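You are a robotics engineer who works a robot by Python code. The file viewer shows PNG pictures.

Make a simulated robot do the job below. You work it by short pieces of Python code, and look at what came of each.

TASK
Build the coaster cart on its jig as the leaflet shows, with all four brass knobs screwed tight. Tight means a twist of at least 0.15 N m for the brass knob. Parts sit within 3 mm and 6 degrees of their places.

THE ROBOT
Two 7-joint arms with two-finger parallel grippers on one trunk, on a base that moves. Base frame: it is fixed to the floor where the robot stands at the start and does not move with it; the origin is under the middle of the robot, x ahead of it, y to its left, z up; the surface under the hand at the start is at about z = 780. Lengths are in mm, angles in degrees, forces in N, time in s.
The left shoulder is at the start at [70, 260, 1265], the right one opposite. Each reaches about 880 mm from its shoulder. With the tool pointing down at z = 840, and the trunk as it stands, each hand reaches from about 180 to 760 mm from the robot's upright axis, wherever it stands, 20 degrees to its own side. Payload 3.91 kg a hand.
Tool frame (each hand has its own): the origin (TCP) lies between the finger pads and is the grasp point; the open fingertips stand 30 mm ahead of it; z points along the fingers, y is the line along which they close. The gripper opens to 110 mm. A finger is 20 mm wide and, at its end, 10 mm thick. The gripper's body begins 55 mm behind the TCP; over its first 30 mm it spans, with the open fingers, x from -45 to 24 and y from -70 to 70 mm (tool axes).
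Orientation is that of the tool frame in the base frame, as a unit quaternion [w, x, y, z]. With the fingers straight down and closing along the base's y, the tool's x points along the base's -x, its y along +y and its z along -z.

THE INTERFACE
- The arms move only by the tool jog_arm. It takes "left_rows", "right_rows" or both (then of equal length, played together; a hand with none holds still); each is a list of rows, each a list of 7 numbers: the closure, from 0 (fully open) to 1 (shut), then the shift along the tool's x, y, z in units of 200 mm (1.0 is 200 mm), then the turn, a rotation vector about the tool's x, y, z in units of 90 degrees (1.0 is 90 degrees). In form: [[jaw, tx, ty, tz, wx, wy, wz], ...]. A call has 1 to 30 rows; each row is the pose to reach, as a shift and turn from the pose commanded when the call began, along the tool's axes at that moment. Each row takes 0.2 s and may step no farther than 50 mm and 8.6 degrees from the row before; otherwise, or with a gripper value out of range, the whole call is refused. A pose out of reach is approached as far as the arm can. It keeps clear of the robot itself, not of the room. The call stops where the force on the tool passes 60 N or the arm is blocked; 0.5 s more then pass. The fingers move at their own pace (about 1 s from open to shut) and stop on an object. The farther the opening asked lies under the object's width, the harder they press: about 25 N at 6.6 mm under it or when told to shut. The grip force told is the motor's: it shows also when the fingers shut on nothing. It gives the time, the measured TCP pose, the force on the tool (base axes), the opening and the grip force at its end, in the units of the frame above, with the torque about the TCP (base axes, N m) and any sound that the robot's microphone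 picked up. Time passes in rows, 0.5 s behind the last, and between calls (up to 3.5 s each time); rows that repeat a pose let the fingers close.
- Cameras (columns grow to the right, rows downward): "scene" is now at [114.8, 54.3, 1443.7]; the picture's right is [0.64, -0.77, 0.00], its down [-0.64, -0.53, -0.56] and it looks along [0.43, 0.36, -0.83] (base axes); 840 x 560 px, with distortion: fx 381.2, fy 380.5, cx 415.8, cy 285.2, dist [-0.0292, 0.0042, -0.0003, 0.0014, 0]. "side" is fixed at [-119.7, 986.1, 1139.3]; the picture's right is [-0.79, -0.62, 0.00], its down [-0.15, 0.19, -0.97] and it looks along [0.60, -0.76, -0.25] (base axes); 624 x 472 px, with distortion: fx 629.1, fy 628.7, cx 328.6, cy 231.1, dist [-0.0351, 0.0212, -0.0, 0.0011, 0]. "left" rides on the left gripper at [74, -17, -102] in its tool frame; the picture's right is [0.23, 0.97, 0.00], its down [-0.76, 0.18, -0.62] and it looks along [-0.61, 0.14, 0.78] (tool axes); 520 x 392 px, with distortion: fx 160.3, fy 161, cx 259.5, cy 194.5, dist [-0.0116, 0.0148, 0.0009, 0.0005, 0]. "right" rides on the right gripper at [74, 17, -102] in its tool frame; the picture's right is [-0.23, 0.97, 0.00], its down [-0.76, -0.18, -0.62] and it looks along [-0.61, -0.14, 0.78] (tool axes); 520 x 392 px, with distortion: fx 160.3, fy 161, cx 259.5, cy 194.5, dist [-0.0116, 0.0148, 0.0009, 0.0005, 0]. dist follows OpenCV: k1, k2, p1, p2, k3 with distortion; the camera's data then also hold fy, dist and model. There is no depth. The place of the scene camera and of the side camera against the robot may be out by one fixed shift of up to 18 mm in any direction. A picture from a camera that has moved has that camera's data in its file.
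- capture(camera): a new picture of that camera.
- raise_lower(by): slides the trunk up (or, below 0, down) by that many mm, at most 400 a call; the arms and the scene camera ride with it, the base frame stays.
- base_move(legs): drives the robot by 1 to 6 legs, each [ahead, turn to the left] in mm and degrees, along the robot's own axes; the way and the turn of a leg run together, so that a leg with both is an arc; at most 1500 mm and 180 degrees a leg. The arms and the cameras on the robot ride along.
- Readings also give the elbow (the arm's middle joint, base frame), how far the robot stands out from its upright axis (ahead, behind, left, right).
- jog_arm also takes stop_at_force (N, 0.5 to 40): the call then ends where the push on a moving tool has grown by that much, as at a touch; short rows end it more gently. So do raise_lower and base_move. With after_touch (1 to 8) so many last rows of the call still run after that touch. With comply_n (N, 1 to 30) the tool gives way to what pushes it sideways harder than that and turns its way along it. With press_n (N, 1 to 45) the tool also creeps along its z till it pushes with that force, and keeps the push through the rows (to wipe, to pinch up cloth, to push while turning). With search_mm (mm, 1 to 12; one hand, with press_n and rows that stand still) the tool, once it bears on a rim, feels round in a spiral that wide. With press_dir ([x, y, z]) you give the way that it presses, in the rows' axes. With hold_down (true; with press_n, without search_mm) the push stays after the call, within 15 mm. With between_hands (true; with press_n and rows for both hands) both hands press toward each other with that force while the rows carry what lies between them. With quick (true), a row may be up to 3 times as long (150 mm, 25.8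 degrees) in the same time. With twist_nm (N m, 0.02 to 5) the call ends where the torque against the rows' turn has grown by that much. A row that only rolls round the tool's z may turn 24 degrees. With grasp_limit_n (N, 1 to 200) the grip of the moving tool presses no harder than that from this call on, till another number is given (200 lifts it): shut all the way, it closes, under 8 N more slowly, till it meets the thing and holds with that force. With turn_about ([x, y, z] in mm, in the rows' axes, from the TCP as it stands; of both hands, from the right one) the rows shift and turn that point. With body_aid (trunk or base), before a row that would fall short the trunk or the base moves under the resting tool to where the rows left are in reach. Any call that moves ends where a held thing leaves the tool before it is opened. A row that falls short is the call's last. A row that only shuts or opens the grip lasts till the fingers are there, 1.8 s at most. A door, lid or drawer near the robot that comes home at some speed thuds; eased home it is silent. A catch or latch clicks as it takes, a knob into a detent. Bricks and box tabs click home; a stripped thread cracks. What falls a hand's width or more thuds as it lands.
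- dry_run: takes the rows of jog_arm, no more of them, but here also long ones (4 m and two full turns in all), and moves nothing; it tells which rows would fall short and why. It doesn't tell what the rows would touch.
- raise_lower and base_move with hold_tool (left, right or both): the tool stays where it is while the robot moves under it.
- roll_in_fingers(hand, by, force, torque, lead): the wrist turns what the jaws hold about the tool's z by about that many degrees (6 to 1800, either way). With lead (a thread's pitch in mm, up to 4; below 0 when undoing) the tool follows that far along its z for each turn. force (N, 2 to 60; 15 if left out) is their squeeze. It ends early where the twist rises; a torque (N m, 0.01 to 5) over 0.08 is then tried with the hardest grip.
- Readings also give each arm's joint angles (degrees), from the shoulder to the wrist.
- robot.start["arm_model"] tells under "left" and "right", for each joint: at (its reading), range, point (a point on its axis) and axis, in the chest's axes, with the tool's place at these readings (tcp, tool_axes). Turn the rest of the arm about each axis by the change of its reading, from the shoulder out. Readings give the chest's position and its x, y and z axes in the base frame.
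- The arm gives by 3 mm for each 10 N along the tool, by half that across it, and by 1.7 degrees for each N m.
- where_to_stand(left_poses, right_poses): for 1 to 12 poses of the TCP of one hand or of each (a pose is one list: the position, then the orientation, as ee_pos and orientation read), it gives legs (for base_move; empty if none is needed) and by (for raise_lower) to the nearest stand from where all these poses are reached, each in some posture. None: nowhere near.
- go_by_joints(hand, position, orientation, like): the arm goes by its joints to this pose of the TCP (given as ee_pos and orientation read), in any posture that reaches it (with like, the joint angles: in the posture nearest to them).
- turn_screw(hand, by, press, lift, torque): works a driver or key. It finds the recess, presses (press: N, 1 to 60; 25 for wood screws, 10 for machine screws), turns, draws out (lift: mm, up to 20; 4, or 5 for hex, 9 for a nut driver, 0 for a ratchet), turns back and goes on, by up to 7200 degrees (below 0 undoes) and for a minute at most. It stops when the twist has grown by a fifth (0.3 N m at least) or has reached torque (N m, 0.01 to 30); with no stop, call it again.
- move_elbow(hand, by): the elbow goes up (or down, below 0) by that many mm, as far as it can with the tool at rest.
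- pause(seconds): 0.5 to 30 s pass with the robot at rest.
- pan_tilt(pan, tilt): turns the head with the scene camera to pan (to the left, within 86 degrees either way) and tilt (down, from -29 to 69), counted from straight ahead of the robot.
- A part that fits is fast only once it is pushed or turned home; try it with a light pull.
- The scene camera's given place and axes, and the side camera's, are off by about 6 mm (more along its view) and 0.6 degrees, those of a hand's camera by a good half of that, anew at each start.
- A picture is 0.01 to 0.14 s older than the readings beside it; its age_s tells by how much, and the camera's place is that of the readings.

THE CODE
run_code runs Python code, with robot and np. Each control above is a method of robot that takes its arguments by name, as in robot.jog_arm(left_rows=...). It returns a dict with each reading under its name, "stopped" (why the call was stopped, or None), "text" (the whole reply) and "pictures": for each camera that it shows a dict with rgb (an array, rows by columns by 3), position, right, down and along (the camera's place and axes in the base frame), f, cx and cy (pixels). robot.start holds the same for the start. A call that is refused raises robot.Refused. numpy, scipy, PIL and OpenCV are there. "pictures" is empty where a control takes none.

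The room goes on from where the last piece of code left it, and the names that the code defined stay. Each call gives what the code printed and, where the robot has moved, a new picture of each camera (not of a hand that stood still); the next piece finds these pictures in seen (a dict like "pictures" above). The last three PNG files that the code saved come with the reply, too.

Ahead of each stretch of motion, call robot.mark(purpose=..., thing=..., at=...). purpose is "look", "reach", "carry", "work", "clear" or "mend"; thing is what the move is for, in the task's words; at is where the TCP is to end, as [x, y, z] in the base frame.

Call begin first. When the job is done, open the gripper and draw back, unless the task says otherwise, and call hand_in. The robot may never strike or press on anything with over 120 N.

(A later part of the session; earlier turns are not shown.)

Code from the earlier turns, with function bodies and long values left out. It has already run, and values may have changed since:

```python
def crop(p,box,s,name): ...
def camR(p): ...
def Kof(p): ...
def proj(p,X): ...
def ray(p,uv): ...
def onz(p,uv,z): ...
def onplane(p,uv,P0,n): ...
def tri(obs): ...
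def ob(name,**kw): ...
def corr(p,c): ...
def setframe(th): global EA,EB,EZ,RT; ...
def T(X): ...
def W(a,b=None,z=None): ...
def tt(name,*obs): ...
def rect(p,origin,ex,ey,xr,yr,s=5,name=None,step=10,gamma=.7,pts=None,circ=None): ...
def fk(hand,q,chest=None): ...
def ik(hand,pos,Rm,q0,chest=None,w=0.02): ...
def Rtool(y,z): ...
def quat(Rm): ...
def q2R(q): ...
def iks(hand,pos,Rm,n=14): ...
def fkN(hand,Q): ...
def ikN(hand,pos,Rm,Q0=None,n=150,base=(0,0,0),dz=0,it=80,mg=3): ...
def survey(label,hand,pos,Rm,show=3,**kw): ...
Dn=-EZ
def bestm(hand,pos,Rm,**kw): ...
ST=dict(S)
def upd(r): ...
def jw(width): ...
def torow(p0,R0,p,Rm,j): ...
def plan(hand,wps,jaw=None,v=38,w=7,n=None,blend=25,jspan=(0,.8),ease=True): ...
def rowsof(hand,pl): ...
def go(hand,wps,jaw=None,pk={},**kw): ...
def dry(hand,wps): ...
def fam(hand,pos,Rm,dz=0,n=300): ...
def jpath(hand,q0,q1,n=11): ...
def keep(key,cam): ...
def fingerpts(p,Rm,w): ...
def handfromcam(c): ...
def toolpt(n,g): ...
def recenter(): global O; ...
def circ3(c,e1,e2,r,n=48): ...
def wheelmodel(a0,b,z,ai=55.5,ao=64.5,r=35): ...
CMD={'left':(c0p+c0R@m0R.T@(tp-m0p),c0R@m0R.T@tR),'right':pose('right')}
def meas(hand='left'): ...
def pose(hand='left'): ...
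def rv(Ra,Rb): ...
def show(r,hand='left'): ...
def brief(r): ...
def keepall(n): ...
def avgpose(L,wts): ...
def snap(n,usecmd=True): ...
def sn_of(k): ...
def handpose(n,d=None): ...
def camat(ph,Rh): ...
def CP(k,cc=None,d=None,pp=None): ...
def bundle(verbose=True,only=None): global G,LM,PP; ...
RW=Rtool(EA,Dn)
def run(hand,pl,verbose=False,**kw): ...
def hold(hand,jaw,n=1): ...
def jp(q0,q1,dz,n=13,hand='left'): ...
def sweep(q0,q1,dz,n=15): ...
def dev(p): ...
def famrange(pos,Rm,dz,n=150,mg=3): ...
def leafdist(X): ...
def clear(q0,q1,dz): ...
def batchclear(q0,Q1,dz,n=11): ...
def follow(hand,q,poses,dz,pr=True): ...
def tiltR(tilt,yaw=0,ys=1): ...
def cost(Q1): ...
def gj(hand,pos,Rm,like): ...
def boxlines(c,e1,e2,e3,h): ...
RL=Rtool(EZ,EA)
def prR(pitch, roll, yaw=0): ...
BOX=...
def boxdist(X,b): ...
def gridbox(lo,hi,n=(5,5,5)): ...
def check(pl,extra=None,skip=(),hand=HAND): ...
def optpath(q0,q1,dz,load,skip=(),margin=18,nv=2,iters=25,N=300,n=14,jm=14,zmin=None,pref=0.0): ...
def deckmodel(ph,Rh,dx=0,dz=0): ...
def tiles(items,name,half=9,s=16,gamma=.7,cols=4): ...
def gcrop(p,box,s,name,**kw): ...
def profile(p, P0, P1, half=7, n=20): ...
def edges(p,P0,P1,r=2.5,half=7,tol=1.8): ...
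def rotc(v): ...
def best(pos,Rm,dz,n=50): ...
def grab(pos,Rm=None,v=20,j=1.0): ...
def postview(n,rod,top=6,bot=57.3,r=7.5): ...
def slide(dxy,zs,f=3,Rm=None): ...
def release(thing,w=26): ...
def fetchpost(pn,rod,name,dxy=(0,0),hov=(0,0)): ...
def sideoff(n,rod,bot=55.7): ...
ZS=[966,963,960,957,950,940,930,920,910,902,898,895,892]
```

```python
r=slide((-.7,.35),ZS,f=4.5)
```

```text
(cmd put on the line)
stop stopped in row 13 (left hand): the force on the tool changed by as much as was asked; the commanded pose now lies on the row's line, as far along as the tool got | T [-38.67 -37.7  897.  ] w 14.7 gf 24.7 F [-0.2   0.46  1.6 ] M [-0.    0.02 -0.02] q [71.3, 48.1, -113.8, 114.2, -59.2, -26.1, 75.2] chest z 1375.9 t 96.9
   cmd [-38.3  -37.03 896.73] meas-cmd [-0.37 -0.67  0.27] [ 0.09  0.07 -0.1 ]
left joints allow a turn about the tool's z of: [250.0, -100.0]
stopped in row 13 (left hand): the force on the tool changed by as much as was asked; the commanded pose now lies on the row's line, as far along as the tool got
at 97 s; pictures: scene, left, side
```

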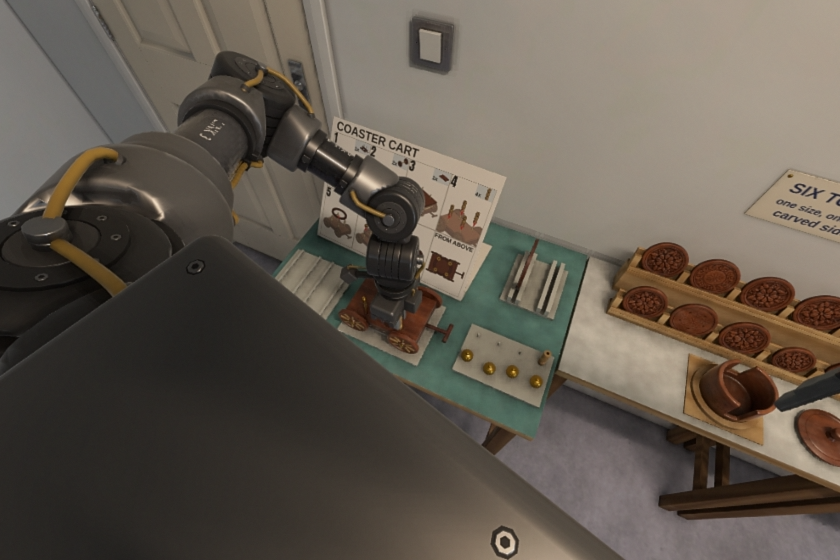

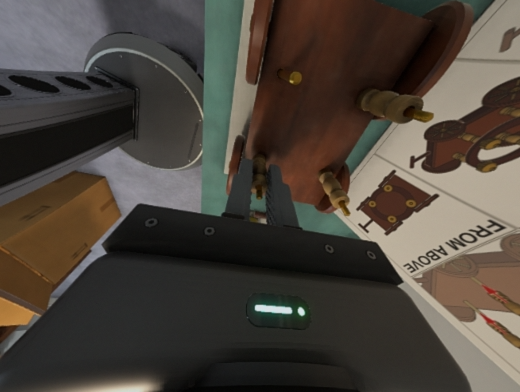

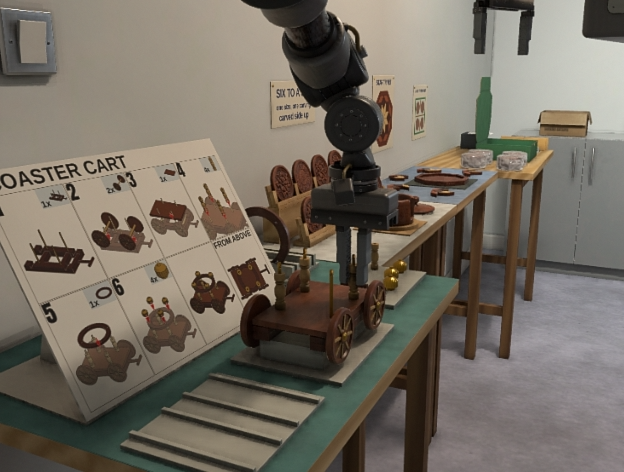

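```python
release('third wooden post')
fetchpost('p4','NL','fourth wooden post',dxy=(.4,0),hov=(0,0))
```

```text
stop None | T [-38.64 -37.6  896.8 ] w 26.6 gf 0.1 F [ 0.54 -0.34 -0.3 ] M [ 0.01 -0.01  0.02] q [71.3, 48.1, -113.8, 114.1, -59.2, -26.2, 75.1] chest z 1375.8 t 97.7
   cmd [-38.3  -37.03 896.73] meas-cmd [-0.34 -0.57  0.07] [ 0.07 -0.09 -0.1 ]
    left_mean force [0.17, 0.22, 0.29]
    right_mean force [-0.29, -0.14, 0.15]
stop None | T [  41.02 -337.22  843.3 ] w 14.6 gf 24.7 F [-0.19 -0.78  0.7 ] M [-0.01  0.   -0.01] q [68.4, -0.6, -111.1, 59.4, -61.3, -8.6, 75.6] chest z 1374.4 t 101.6
   cmd [  40.1  -336.97  843.6 ] meas-cmd [ 0.93 -0.26 -0.3 ] [-0.09 -0.07 -0.1 ]
    left_mean force [-0.32, 0.19, 0.11]
    right_mean force [0.01, -0.22, -0.05]
stop None | T [-35.79  36.75 966.8 ] w 14.6 gf 25.3 F [ 0.17 -0.14 -0.8 ] M [ 0.01  0.04 -0.01] q [80.6, 63.6, -112.4, 123.3, -65.5, -20.0, 69.9] chest z 1373.0 t 105.1
   cmd [-37.74  37.81 968.  ] meas-cmd [ 1.95 -1.06 -1.2 ] [-0.09 -0.07 -0.1 ]
at 105 s; pictures: scene, left, side
```

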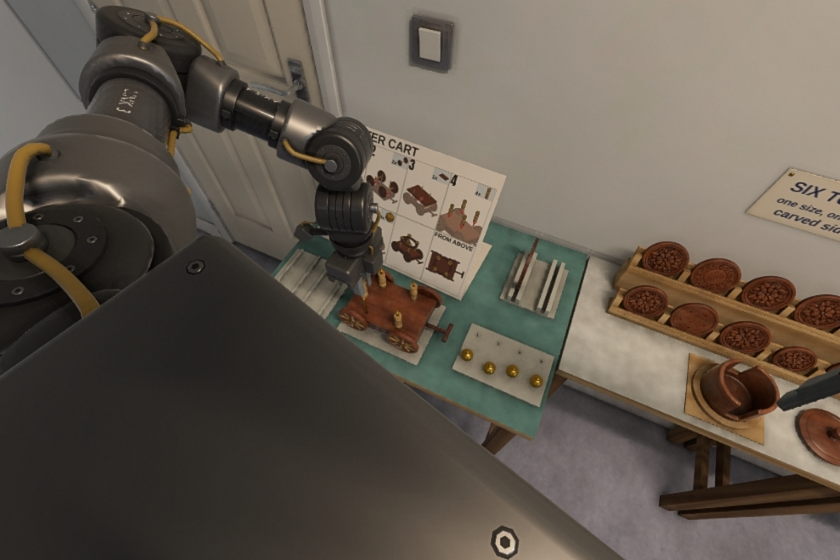

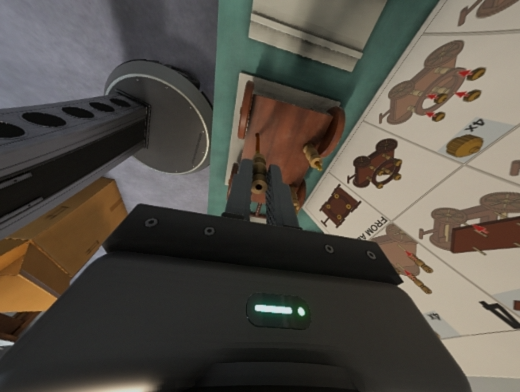

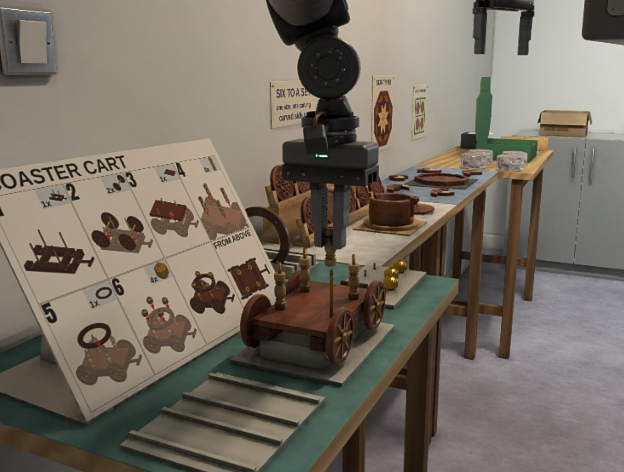

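```python
snap(22);postview(22,'NL',top=6,bot=55.7);sideoff(22,'NL')
```

```text
ee,cam,fk - cmd: [[1.9, -1.1, -1.2], [3.3, -1.0, -1.1], [2.1, 0.8, -1.5]] [[-0.09, -0.07, -0.1], [-0.25, -0.09, 0.03], [-0.11, -0.1, 0.0]]
model post bottom - rod tip [ 1.66 -0.46  5.14]
side: rod [-0.47  4.17] post [ 0.78 14.12] post-rod 1.25 along [0.91 0.41]
at 105 s; pictures: a.png, b.png
```

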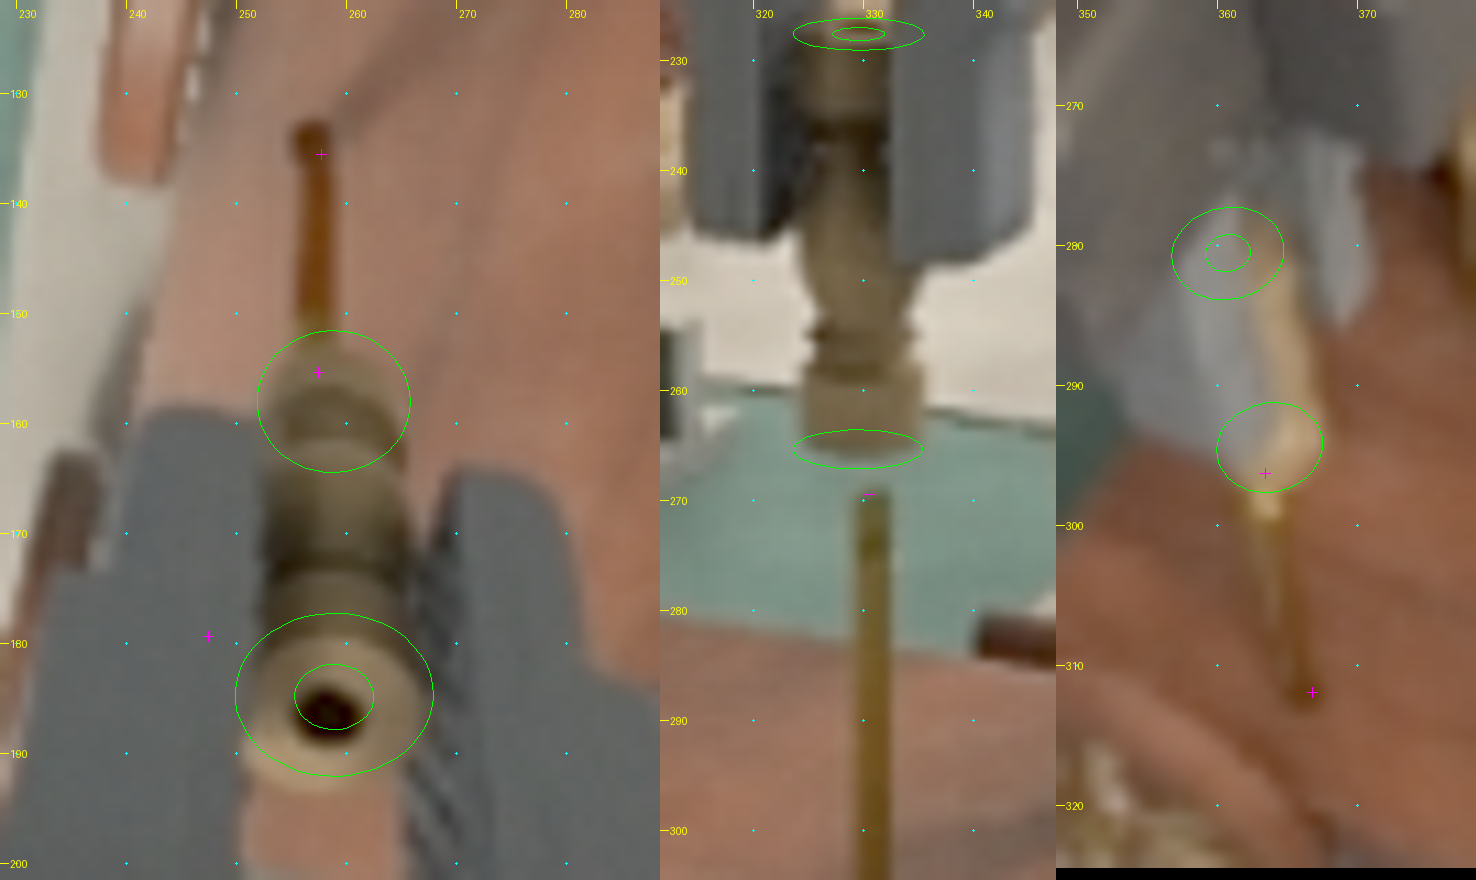

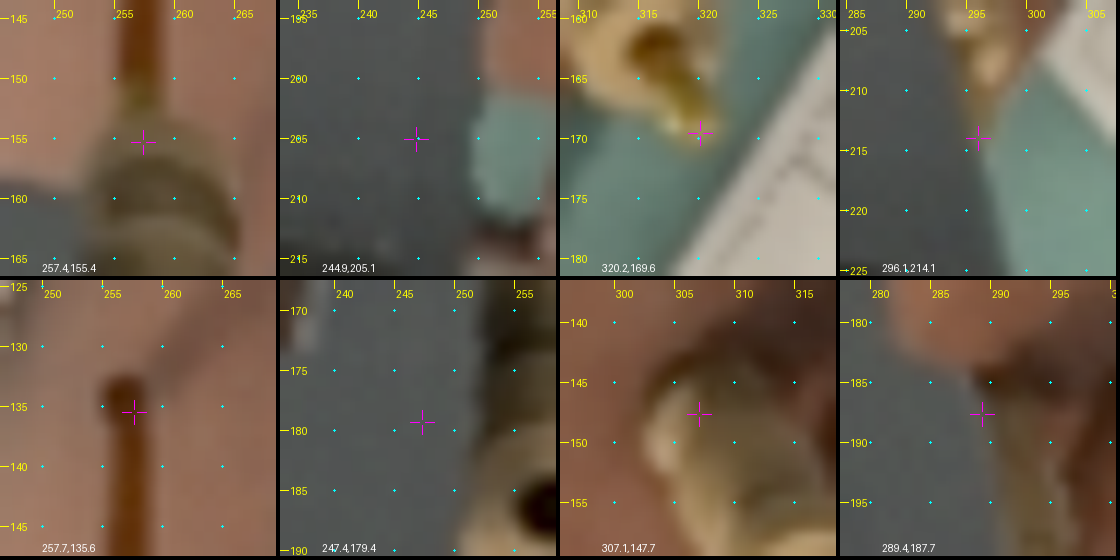

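```python
r=slide((-1.9,1.75),[967.5,966,963,960,957,950,940,930,920,910,902,898,895,892],f=4.5)
```

```text
(cmd put on the line)
stop stopped in row 10 (left hand): the force on the tool changed by as much as was asked; the commanded pose now lies on the row's line, as far along as the tool got | T [-39.01  40.01 921.1 ] w 14.6 gf 24.9 F [ 2.17 -2.49 -1.  ] M [-0.05  0.    0.  ] q [73.4, 62.1, -112.7, 117.5, -58.7, -23.3, 64.0] chest z 1373.0 t 108.4
   cmd [-39.64  39.56 920.92] meas-cmd [0.63 0.45 0.18] [-0.18 -0.14  0.06]
left joints allow a turn about the tool's z of: [240.0, -110.0]
stopped in row 10 (left hand): the force on the tool changed by as much as was asked; the commanded pose now lies on the row's line, as far along as the tool got
at 108 s; pictures: scene, left, side
```

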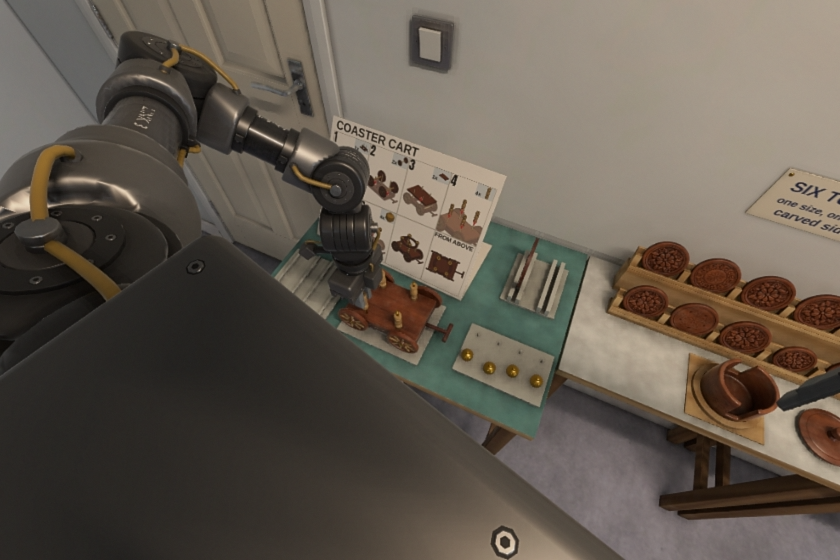

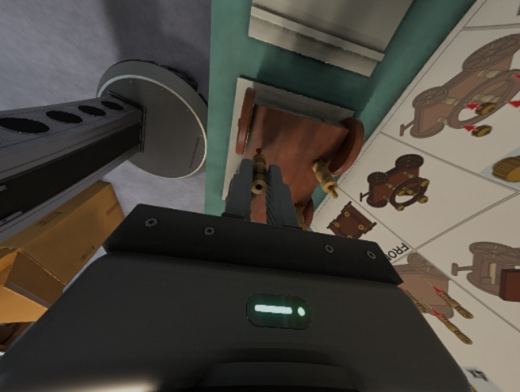

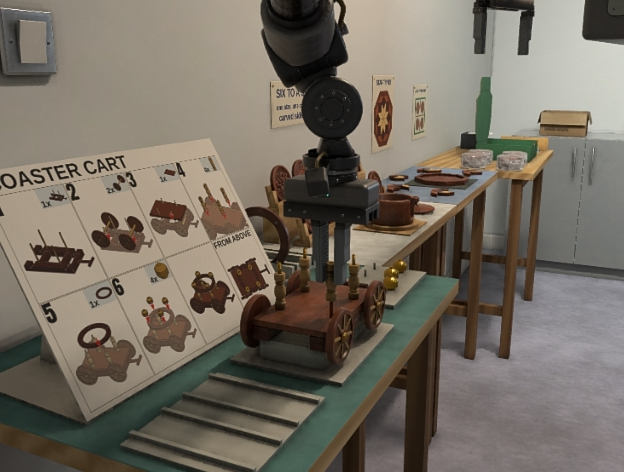

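```python
r=slide((.55,-.65),[916,910,904,899,896,893],f=5.5)
```

```text
(cmd put on the line)
stop stopped in row 6 (left hand): the force on the tool changed by as much as was asked; the commanded pose now lies on the row's line, as far along as the tool got | T [-39.39  39.28 896.8 ] w 14.6 gf 24.9 F [2.47 0.42 1.  ] M [ 0.   -0.03  0.01] q [69.9, 60.5, -112.8, 114.1, -55.3, -24.5, 61.5] chest z 1372.5 t 110.4
   cmd [-39.09  38.91 896.4 ] meas-cmd [-0.31  0.37  0.4 ] [-0.11 -0.23  0.06]
left joints allow a turn about the tool's z of: [240.0, -110.0]
stopped in row 6 (left hand): the force on the tool changed by as much as was asked; the commanded pose now lies on the row's line, as far along as the tool got
at 110 s; pictures: scene, left, side
```

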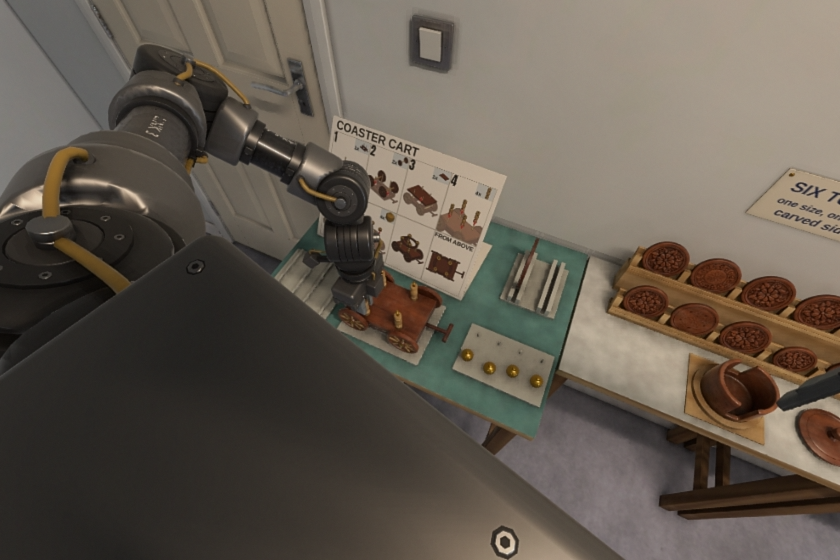

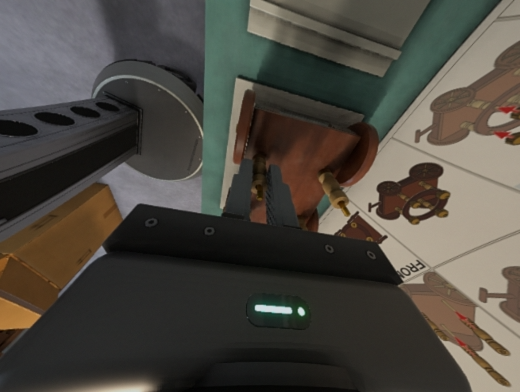

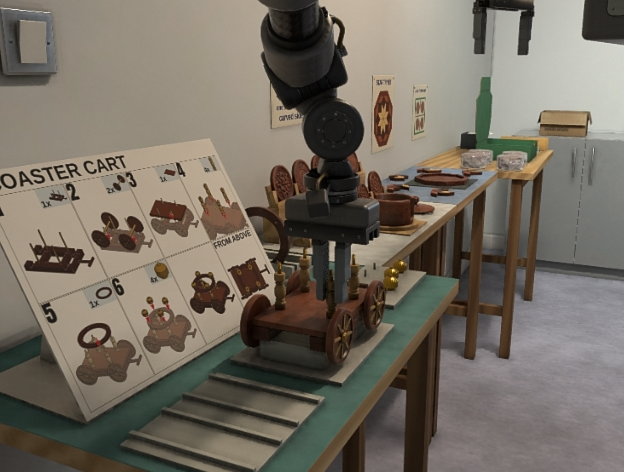

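```python
snap(23)
for k,b,nm in(('l17',-233.5,'a.png'),('l12',-240.5,'b.png'),('l11',-240.5,'c.png')):
    rect(CP(k),W(0,b,0),EA,-EZ,(155,305),(-925,-775),6.5,nm,gamma=.55,circ=[(231,-847,61),(231,-847,45)]+[(231+x,-847+y,3) for x in(-37.75,37.75) for y in(-37.75,37.75)])
```

```text
ee,cam,fk - cmd: [[-0.3, 0.4, 0.4], [0.5, 0.2, 0.9], [0.0, -0.7, -0.4]] [[-0.11, -0.23, 0.06], [-0.17, -0.04, 0.17], [-0.19, -0.05, -0.12]]
at 110 s; pictures: a.png, b.png, c.png
```

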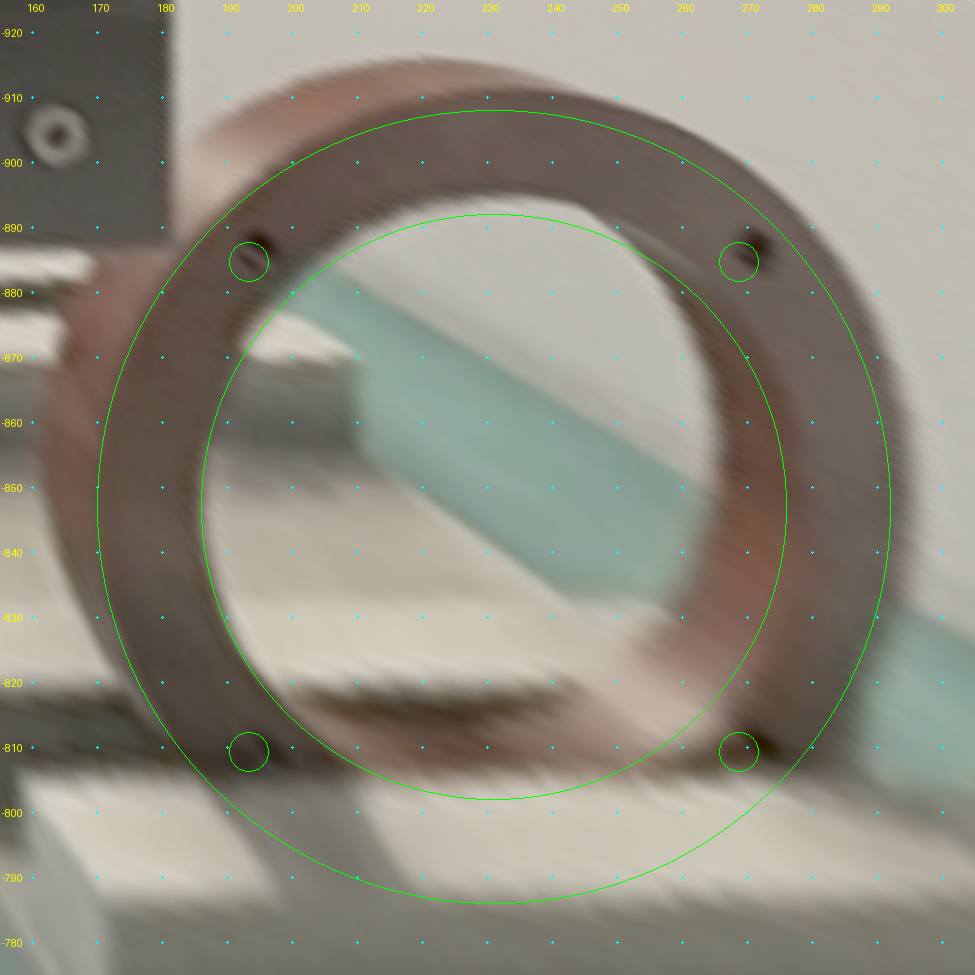

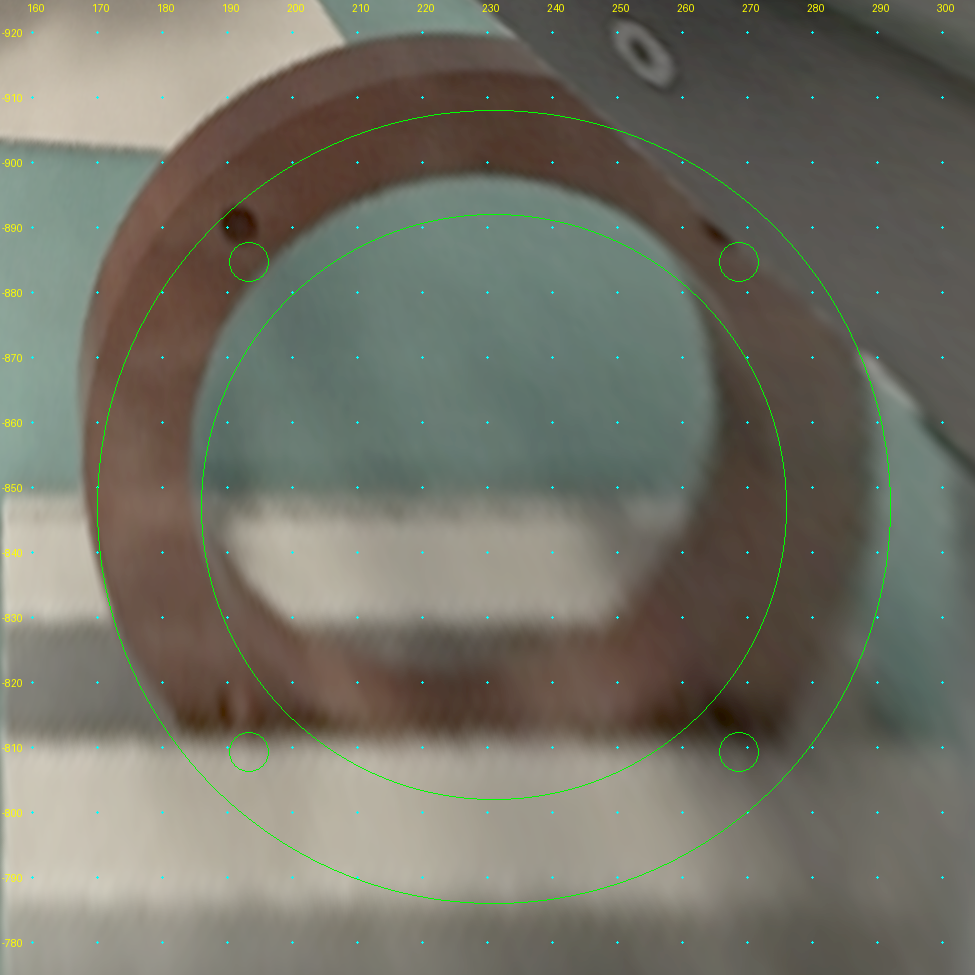

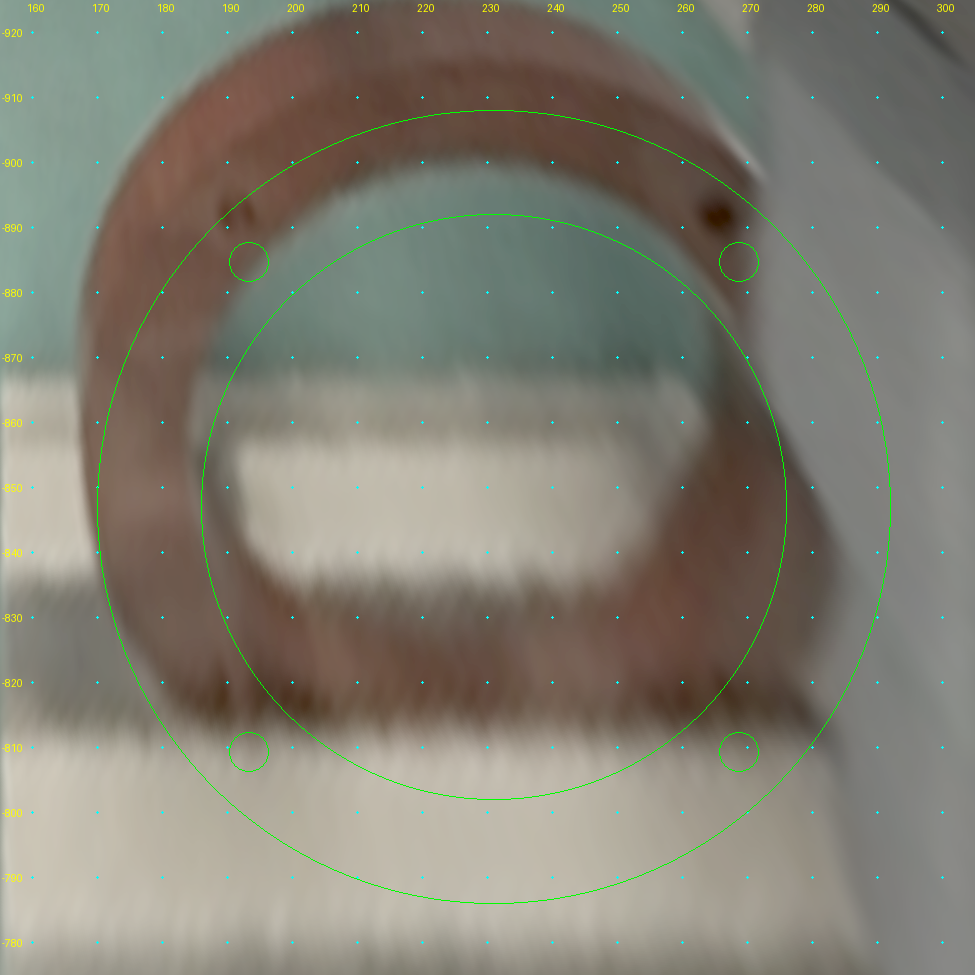

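```python
DZ=ST['chest position'][2]-1265.2;print(DZ)
RK2=Rtool(-EB,Dn)
for z in(915,965): print(z,famrange(W(231,-235.3,z),RK2,DZ))
del BOX['posts']
c=T(CMD['left'][0])
wps=[(W(c[0],c[1],952),RW),(W(60,-130,975),rotc([0,0,-40])@RW),(W(190,-235,975),rotc([0,0,-85])@RW),(W(231,-235.3,960),RK2)]
pl=plan('left',wps,v=40,w=7.4,blend=20,jaw=jw(26));check(pl)
qq=follow('left',ST['left_joint angles'],[x[:2] for x in pl]+[(W(231,-235.3,z),RK2) for z in(935,915,935,955)],DZ)
```

```text
107.29999999999995
915 [-157[  66    0  -23    6  -48  -62 -112]..-157[  66    0  -23    5  -48  -61 -112]] [-19[ 62 -12  13  13  49 -67 152]..17[  61    1  -17   16  -48  -69 -112]] [157[ 66 -11  18   5  48 -61 152]..157[ 66 -11  18   5  48 -61 152]]
965 [-150[ 70   1 -30   8 -66 -58 -94]..-147[ 72   0 -33   5 -65 -55 -94]] [-55[  78   -7 -132   12  -66   35  -46]..-55[  78   -7 -132   12  -66   35  -46]] [-9[ 60 -13   2  25  62 -81 142]..18[ 65   2 -18  18 -65 -71 -96]] [127[  80   -4 -129   18  -65   32  -43]..147[ 72 -12  29   5  65 -55 135]]
[-39.  39. 914.] ['hand rods -12']
[-37.  36. 944.] ['hand rods 7']
[-23.  12. 956.] ['hand rods 19']
[ -5. -19. 960.] ['hand rods 23']
[ 13. -49. 964.] ['hand rods 27']
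[ 31. -80. 968.] ['hand rods 36']
[  49. -111.  972.] ['hand rods 59']
[  68. -136.  975.] ['hand cart 79']
[  89. -153.  975.] ['hand cart 79']
[ 110. -170.  975.] ['hand leaflet 62']
[ 131. -187.  975.] ['hand leaflet 41']
[ 152. -204.  975.] ['hand leaflet 29']
[ 172. -221.  975.] ['hand leaflet 33']
[ 197. -234.  972.] ['hand ring 36']
[ 220. -235.  964.] ['hand ring 30']
[ 231. -235.  960.] ['hand ring 27']
[-39.  39. 914.] [  71.   62. -111.  117.  -59.  -24.   64.] err 0.0 elbow [ -81.  240. 1297.] wrist [ -39.   39. 1104.]
[-37.  36. 944.] [  75.   63. -109.  121.  -64.  -22.   67.] err 0.0 elbow [ -82.  244. 1311.] wrist [ -37.   36. 1134.]
[-23.  12. 956.] [  77.   59. -108.  120.  -67.  -20.   66.] err 0.0 elbow [ -62.  224. 1313.] wrist [ -23.   12. 1146.]
[ -5. -19. 960.] [  78.   54. -107.  117.  -69.  -18.   62.] err 0.0 elbow [ -40.  196. 1313.] wrist [  -5.  -19. 1150.]
[ 13. -49. 964.] [  80.   48. -107.  114.  -70.  -16.   57.] err 0.0 elbow [ -20.  166. 1314.] wrist [  13.  -49. 1154.]
[ 31. -80. 968.] [  81.   43. -107.  110.  -70.  -14.   51.] err 0.0 elbow [  -3.  136. 1317.] wrist [  31.  -80. 1158.]
[  49. -111.  972.] [  82.   38. -107.  105.  -70.  -11.   44.] err 0.0 elbow [  11.  104. 1322.] wrist [  49. -111. 1162.]
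[  68. -136.  975.] [  84.   34. -108.  100.  -70.   -9.   36.] err 0.0 elbow [  20.   76. 1326.] wrist [  68. -136. 1165.]
[  89. -153.  975.] [  84.   30. -109.   94.  -69.   -6.   27.] err 0.0 elbow [  26.   54. 1329.] wrist [  89. -153. 1165.]
[ 110. -170.  975.] [  85.   27. -110.   87.  -68.   -3.   17.] err 0.0 elbow [  31.   31. 1332.] wrist [ 110. -170. 1165.]
[ 131. -187.  975.] [  86.   23. -111.   80.  -67.    0.    7.] err 0.0 elbow [  34.    5. 1334.] wrist [ 131. -187. 1165.]
[ 152. -204.  975.] [  86.   18. -113.   72.  -66.    4.   -3.] err 0.0 elbow [  35.  -22. 1335.] wrist [ 152. -204. 1165.]
[ 172. -221.  975.] [  86.   14. -115.   63.  -65.    8.  -14.] err 0.0 elbow [  34.  -53. 1334.] wrist [ 172. -221. 1165.]
[ 197. -234.  972.] [  85.    8. -119.   50.  -64.   15.  -25.] err 0.0 elbow [  29.  -90. 1327.] wrist [ 197. -234. 1162.]
[ 220. -235.  964.] [  83.    2. -124.   35.  -63.   23.  -35.] err 0.0 elbow [  18. -126. 1310.] wrist [ 220. -235. 1154.]
[ 231. -235.  960.] [  81.   -3. -132.   24.  -61.   32.  -38.] err 0.0 elbow [   7. -151. 1294.] wrist [ 231. -235. 1150.]
[ 231. -235.  935.] [  78.   -5. -140.   20.  -55.   39.  -33.] err 0.0 elbow [  -3. -161. 1271.] wrist [ 231. -235. 1125.]
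[ 231. -235.  915.] [  76.   -6. -146.   19.  -49.   42.  -28.] err 1.3 elbow [  -9. -162. 1256.] wrist [ 230. -235. 1105.]
[ 231. -235.  935.] [  79.   -4. -141.   23.  -53.   38.  -31.] err 0.0 elbow [   0. -157. 1276.] wrist [ 231. -235. 1125.]
[ 231. -235.  955.] [  82.   -2. -135.   27.  -58.   34.  -33.] err 0.0 elbow [   8. -148. 1296.] wrist [ 231. -235. 1145.]
at 110 s; pictures: none, as the robot has not moved
```

```python
release('fourth wooden post')
wps=[(W(c[0],c[1],955),RW),(W(70,-175,1000),rotc([0,0,-58])@RW),(W(170,-235,1022),RK2),(W(231,-235.3,1025),RK2)]
pl=plan('left',wps,v=42,w=7.6,blend=22,jaw=jw(26));check(pl[4:])
qq=follow('left',ST['left_joint angles'],[x[:2] for x in pl],DZ,pr=False);print(qq[-1].round(0))
qq=follow('left',qq[-1],[(W(231,-235.3,z),RK2) for z in(935,915,935,960)],DZ-75)
d=robot.dry_run(left_rows=rowsof('left',pl+[(W(231,-235.3,990),RK2,1.)]))['text'];print(d)
if 'every row' in d:
    robot.mark(purpose='reach',thing='wooden ring',at=list(W(231,-235.3,915)))
    r=run('left',pl)
    r=upd(robot.raise_lower(by=-75));CMD['left']=(CMD['left'][0]-75*EZ,CMD['left'][1]);CMD['right']=(CMD['right'][0]-75*EZ,CMD['right'][1]);show(r)
```

```text
stop None | T [-40.85  39.22 894.6 ] w 26.4 gf 0.0 F [-0.19 -0.36  0.1 ] M [0.01 0.01 0.  ] q [69.8, 60.5, -112.8, 114.1, -55.3, -24.6, 61.6] chest z 1372.5 t 111.2
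   cmd [-39.09  38.91 896.4 ] meas-cmd [-1.76  0.32 -1.8 ] [-0.09 -0.07  0.06]
    left_mean force [1.0, 0.56, 0.7]
    right_mean force [-0.13, 0.0, 0.01]
[  0. -38. 971.] ['hand rods 34']
[ 14. -65. 977.] ['hand rods 40']
[ 28. -92. 983.] ['hand rods 54']
[  41. -119.  988.] ['hand rods 74']
[  55. -146.  994.] ['hand cart 98']
[  70. -172. 1000.] ['hand cart 104']
[  91. -188. 1005.] ['hand leaflet 89']
[ 114. -201. 1010.] ['hand ring 79']
[ 137. -215. 1015.] ['hand leaflet 68']
[ 160. -229. 1020.] ['hand leaflet 79']
[ 193. -235. 1023.] ['hand leaflet 67']
[ 219. -235. 1024.] ['hand leaflet 57']
[ 231. -235. 1025.] ['hand wall 52']
[  90.    3. -124.   38.  -67.   26.  -36.]
[ 231. -235.  935.] [  88.    2. -125.   36.  -66.   26.  -37.] err 0.0 elbow [  22. -126. 1265.] wrist [ 231. -235. 1125.]
[ 231. -235.  915.] [  85.    1. -126.   32.  -65.   27.  -37.] err 0.0 elbow [  17. -135. 1248.] wrist [ 231. -235. 1105.]
[ 231. -235.  935.] [  87.    2. -124.   35.  -67.   25.  -37.] err 0.0 elbow [  22. -127. 1264.] wrist [ 231. -235. 1125.]
[ 231. -235.  960.] [  90.    3. -121.   38.  -69.   24.  -37.] err 0.0 elbow [  25. -119. 1282.] wrist [ 231. -235. 1150.]
every row is in reach
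stop None | T [ 229.98 -238.2  1025.5 ] w 26.4 gf 0.1 F [-0.54  0.34 -0.6 ] M [-0.02  0.01 -0.02] q [89.7, 2.9, -123.9, 38.2, -67.3, 26.1, -35.4] chest z 1371.0 t 115.0
   cmd [ 231.  -235.3 1025. ] meas-cmd [-1.02 -2.9   0.5 ] [0.04 0.34 0.26]
stop None | T [ 228.41 -235.34  950.9 ] w 26.4 gf 0.1 F [-0.43 -0.92  0.4 ] M [-0.01 -0.01 -0.02] q [90.0, 3.3, -124.5, 39.5, -66.5, 26.0, -34.3] chest z 1297.5 t 116.5
   cmd [ 231.  -235.3  950. ] meas-cmd [-2.59 -0.04  0.9 ] [0.03 0.23 0.26]
at 116 s; pictures: scene, right, left, side
```

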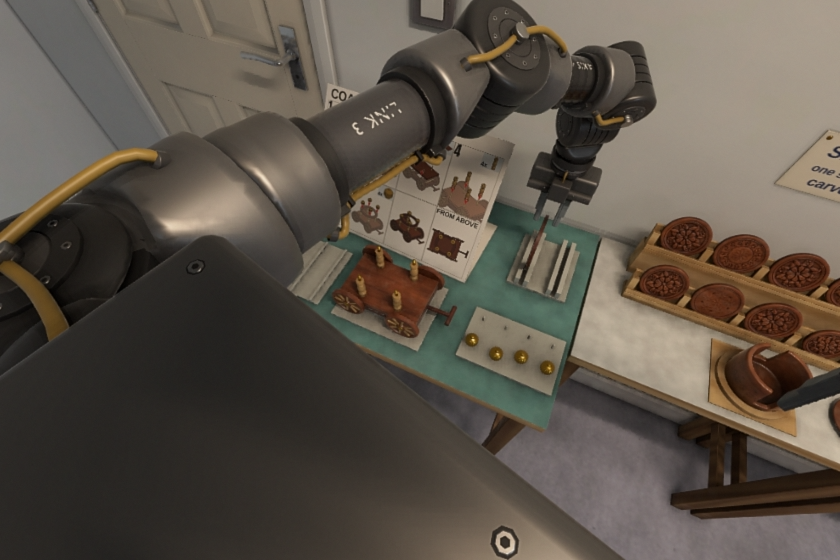

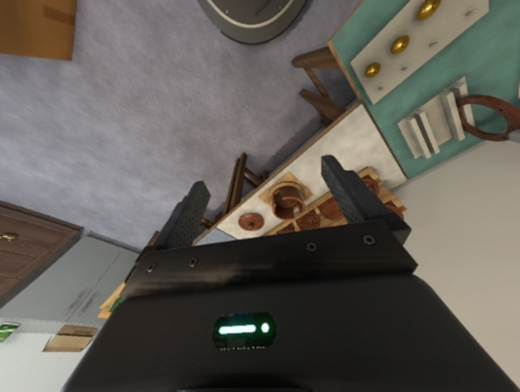

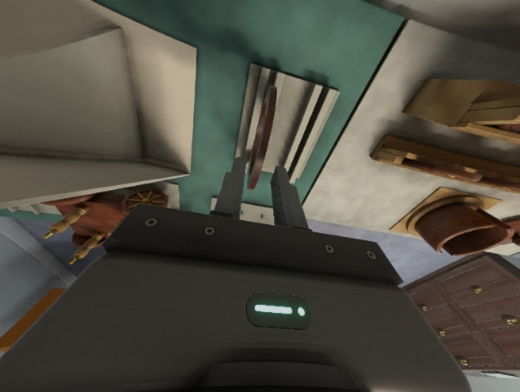

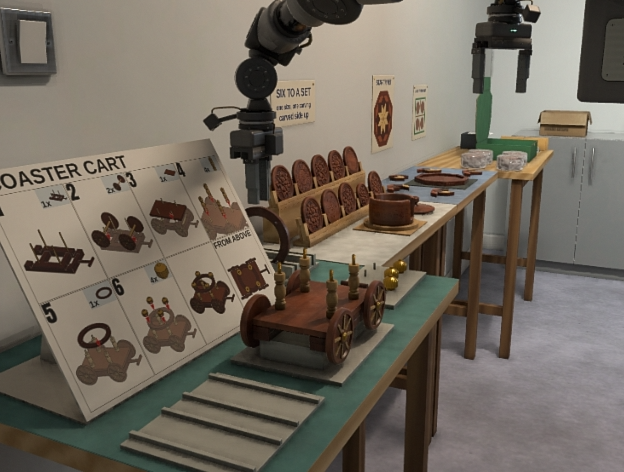

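```python
snap(24);DZ=ST['chest position'][2]-1265.2
def ringmodel(c,e1,e2,e3,th=6):
    return [circ3(c+s*th/2*e3,e1,e2,r) for s in(-1,1) for r in(62,46)]
L=ringmodel(W(231,-235.3,849),EA,EZ,EB)
gcrop(CP('l24'),(225,55,345,205),8,'a.png',lines=L,gamma=.6)
gcrop(CP('sc24'),(505,185,595,305),9,'b.png',lines=L,gamma=.7,step=0)
gcrop(CP('sd24'),(235,235,400,350),7,'c.png',gamma=.6)
print(T(handpose('24')[0]))
```

```text
ee,cam,fk - cmd: [[-2.6, -0.0, 0.9], [-0.5, -1.4, 1.7], [-3.7, 0.3, 0.3]] [[0.03, 0.23, 0.26], [-0.0, 0.17, 0.4], [0.06, 0.12, 0.29]]
[ 229.64 -235.59  950.68]
at 116 s; pictures: a.png, b.png, c.png
```

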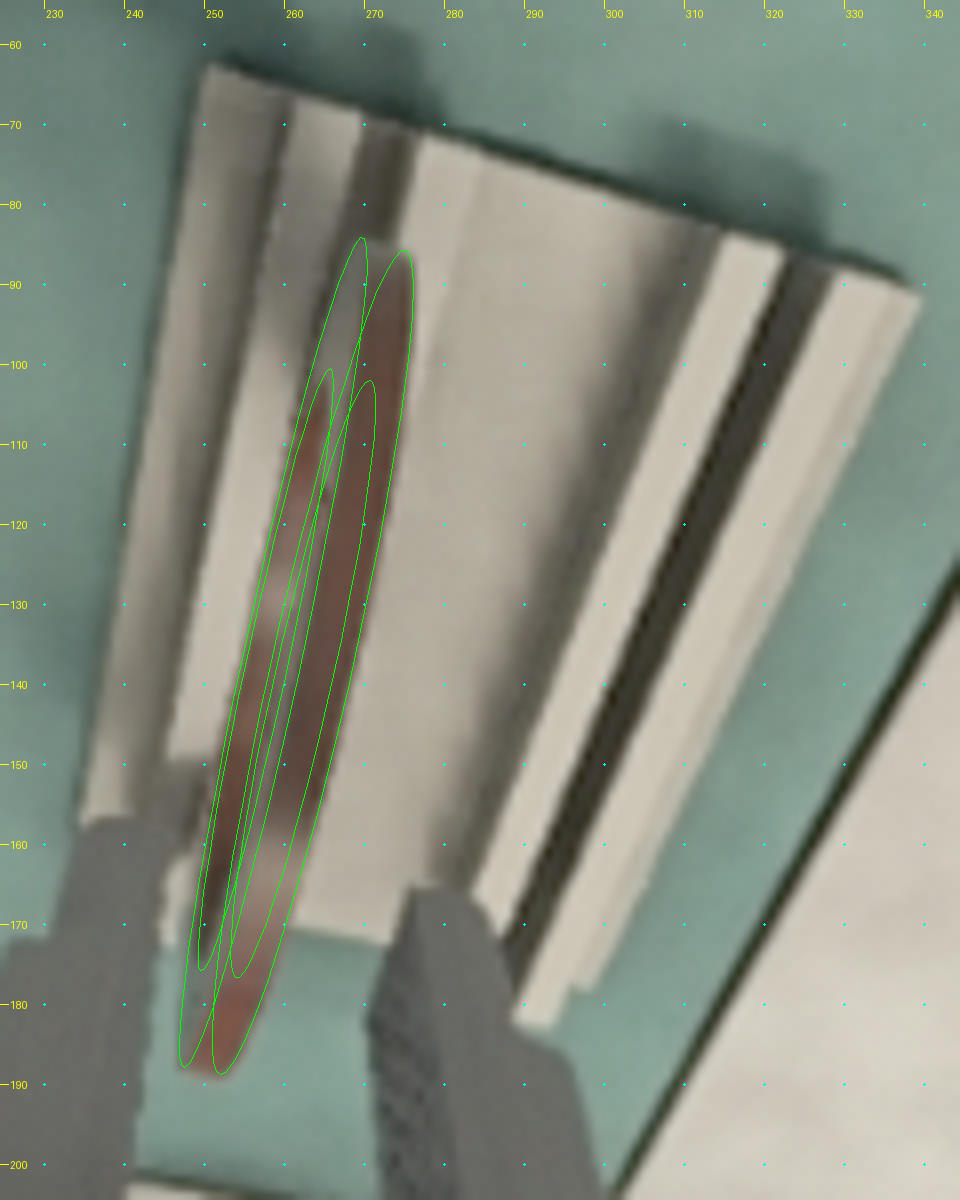

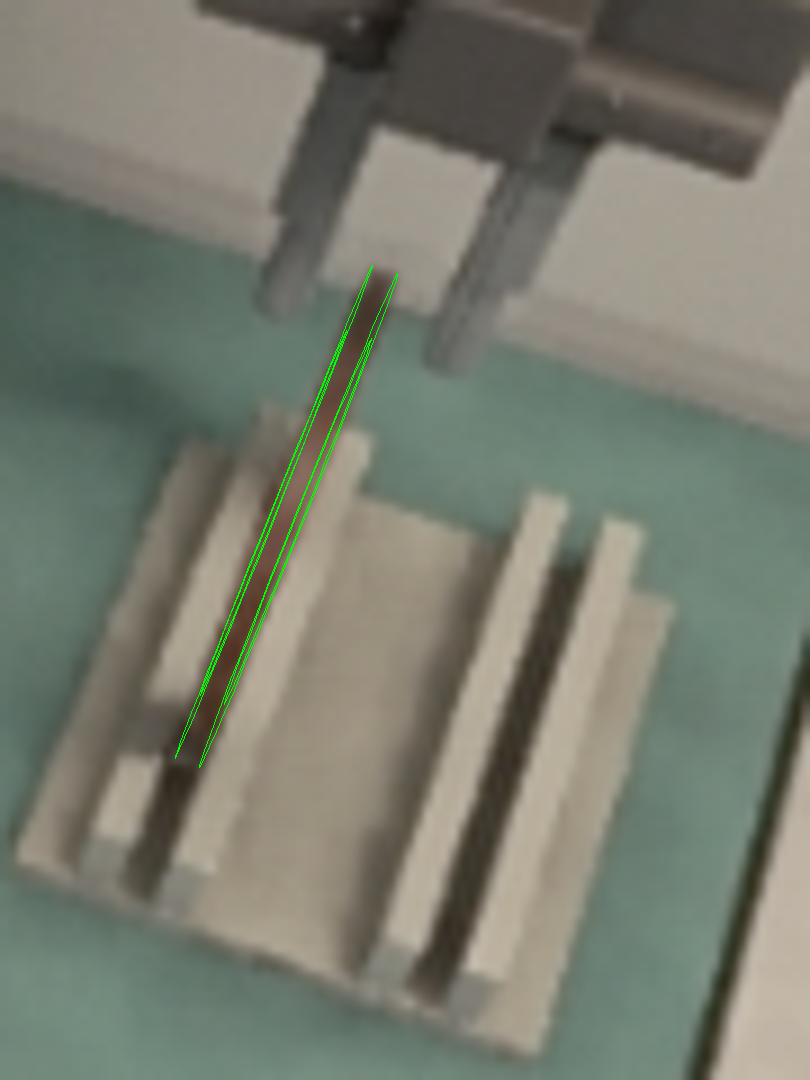

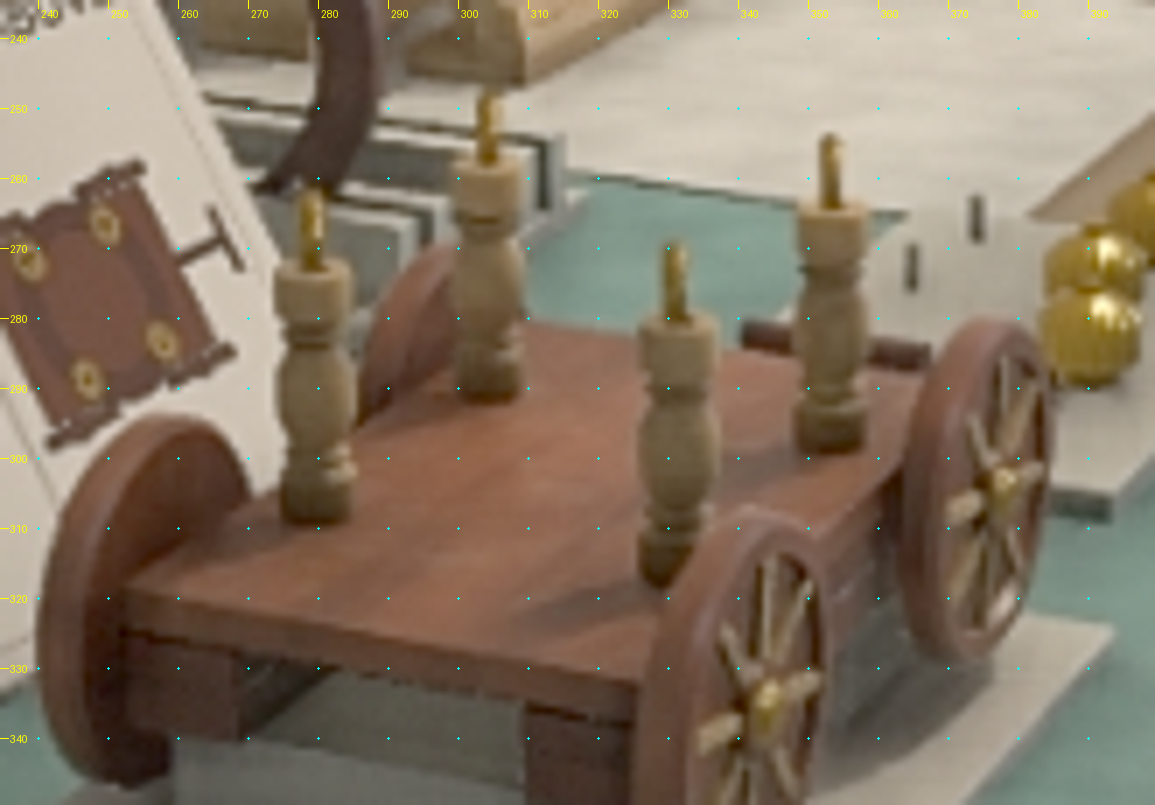

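```python
r=grab(W(232,-235.2,914.5),RK2,v=16)
del BOX['ring']
RING=np.array([[62*np.cos(t),0,66+62*np.sin(t)] for t in np.linspace(0,2*np.pi,13)[:-1]])
qA=follow('left',ST['left_joint angles'],[(W(228,-235.3,958),RK2)],DZ)[0]
qLv=follow('left',[-24,35,-45,120,66,0,-76],[(W(-66,0,950),RL)],DZ)[0]
Qp,pp_,Rp=optpath(qA,qLv,DZ,RING,margin=35,iters=25,N=260)
for q,p,Rm in zip(Qp,pp_,Rp): print(q.round(0),T(p).round(0),'z',RT@Rm[:,2],'y',RT@Rm[:,1])
```

```text
stop None | T [ 230.52 -235.55  914.2 ] w 6.7 gf 24.7 F [-0.32  0.8   0.2 ] M [ 0.01 -0.02  0.01] q [85.7, 0.7, -127.9, 33.1, -63.4, 28.3, -35.4] chest z 1297.4 t 118.7
   cmd [ 232.  -235.2  914.5] meas-cmd [-1.48 -0.35 -0.3 ] [0.03 0.23 0.26]
[ 228. -235.  958.] [  91.    4. -122.   41.  -68.   24.  -35.] err 0.0 elbow [  26. -114. 1285.] wrist [ 228. -235. 1148.]
[-66.   0. 950.] [-29.  37. -43. 128.  68.  -0. -82.] err 0.0 elbow [-421.  209. 1009.] wrist [-256.   -0.  950.]
cost 1001.0 clear [20. 35. 52. 70. 63. 55. 76. 83. 57. 49. 48. 37. 35. 21.]
[  91.    4. -122.   41.  -68.   24.  -35.] [ 228. -235.  958.] z [-0.  0. -1.] y [-0. -1.  0.]
[  93.   11. -115.   54.  -67.   19.  -26.] [ 211. -241.  973.] z [-0.01 -0.08 -1.  ] y [ 0.06 -1.    0.08]
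[  93.   18. -109.   67.  -65.   14.  -19.] [ 193. -249.  993.] z [ 0.01 -0.18 -0.98] y [ 0.09 -0.98  0.18]
[  92.   25. -103.   79.  -61.    9.  -15.] [ 174. -257. 1010.] z [ 0.04 -0.32 -0.95] y [ 0.09 -0.94  0.32]
[ 88.  34. -97.  91. -53.   4. -14.] [ 150. -259. 1015.] z [ 0.07 -0.48 -0.87] y [ 0.05 -0.87  0.48]
[ 80.  43. -92. 101. -42.  -1. -19.] [ 121. -252. 1007.] z [ 0.11 -0.65 -0.75] y [ 0.01 -0.76  0.65]
[ 68.  52. -87. 111. -27.  -6. -29.] [  89. -231.  995.] z [ 0.18 -0.78 -0.6 ] y [-0.04 -0.62  0.79]
[ 53.  60. -83. 118. -11.  -9. -40.] [  58. -199.  988.] z [ 0.3  -0.84 -0.45] y [-0.08 -0.5   0.86]
[ 38.  65. -78. 124.   6. -11. -52.] [  32. -167.  988.] z [ 0.43 -0.84 -0.33] y [-0.12 -0.42  0.9 ]
[ 23.  67. -73. 128.  22. -12. -63.] [  13. -143.  993.] z [ 0.56 -0.8  -0.22] y [-0.14 -0.35  0.93]
[  9.  63. -66. 130.  35. -11. -70.] [   2. -127.  997.] z [ 0.69 -0.72 -0.1 ] y [-0.12 -0.25  0.96]
[ -4.  56. -59. 130.  47.  -8. -75.] [  -8. -104.  994.] z [ 0.82 -0.57 -0.01] y [-0.09 -0.14  0.99]
[-17.  47. -51. 129.  58.  -4. -79.] [-26. -63. 978.] z [ 0.94 -0.33  0.03] y [-0.05 -0.04  1.  ]
[-29.  37. -43. 128.  68.  -0. -82.] [-66.   0. 950.] z [ 1. -0. -0.] y [-0. -0.  1.]
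at 119 s; pictures: scene, left, side
```

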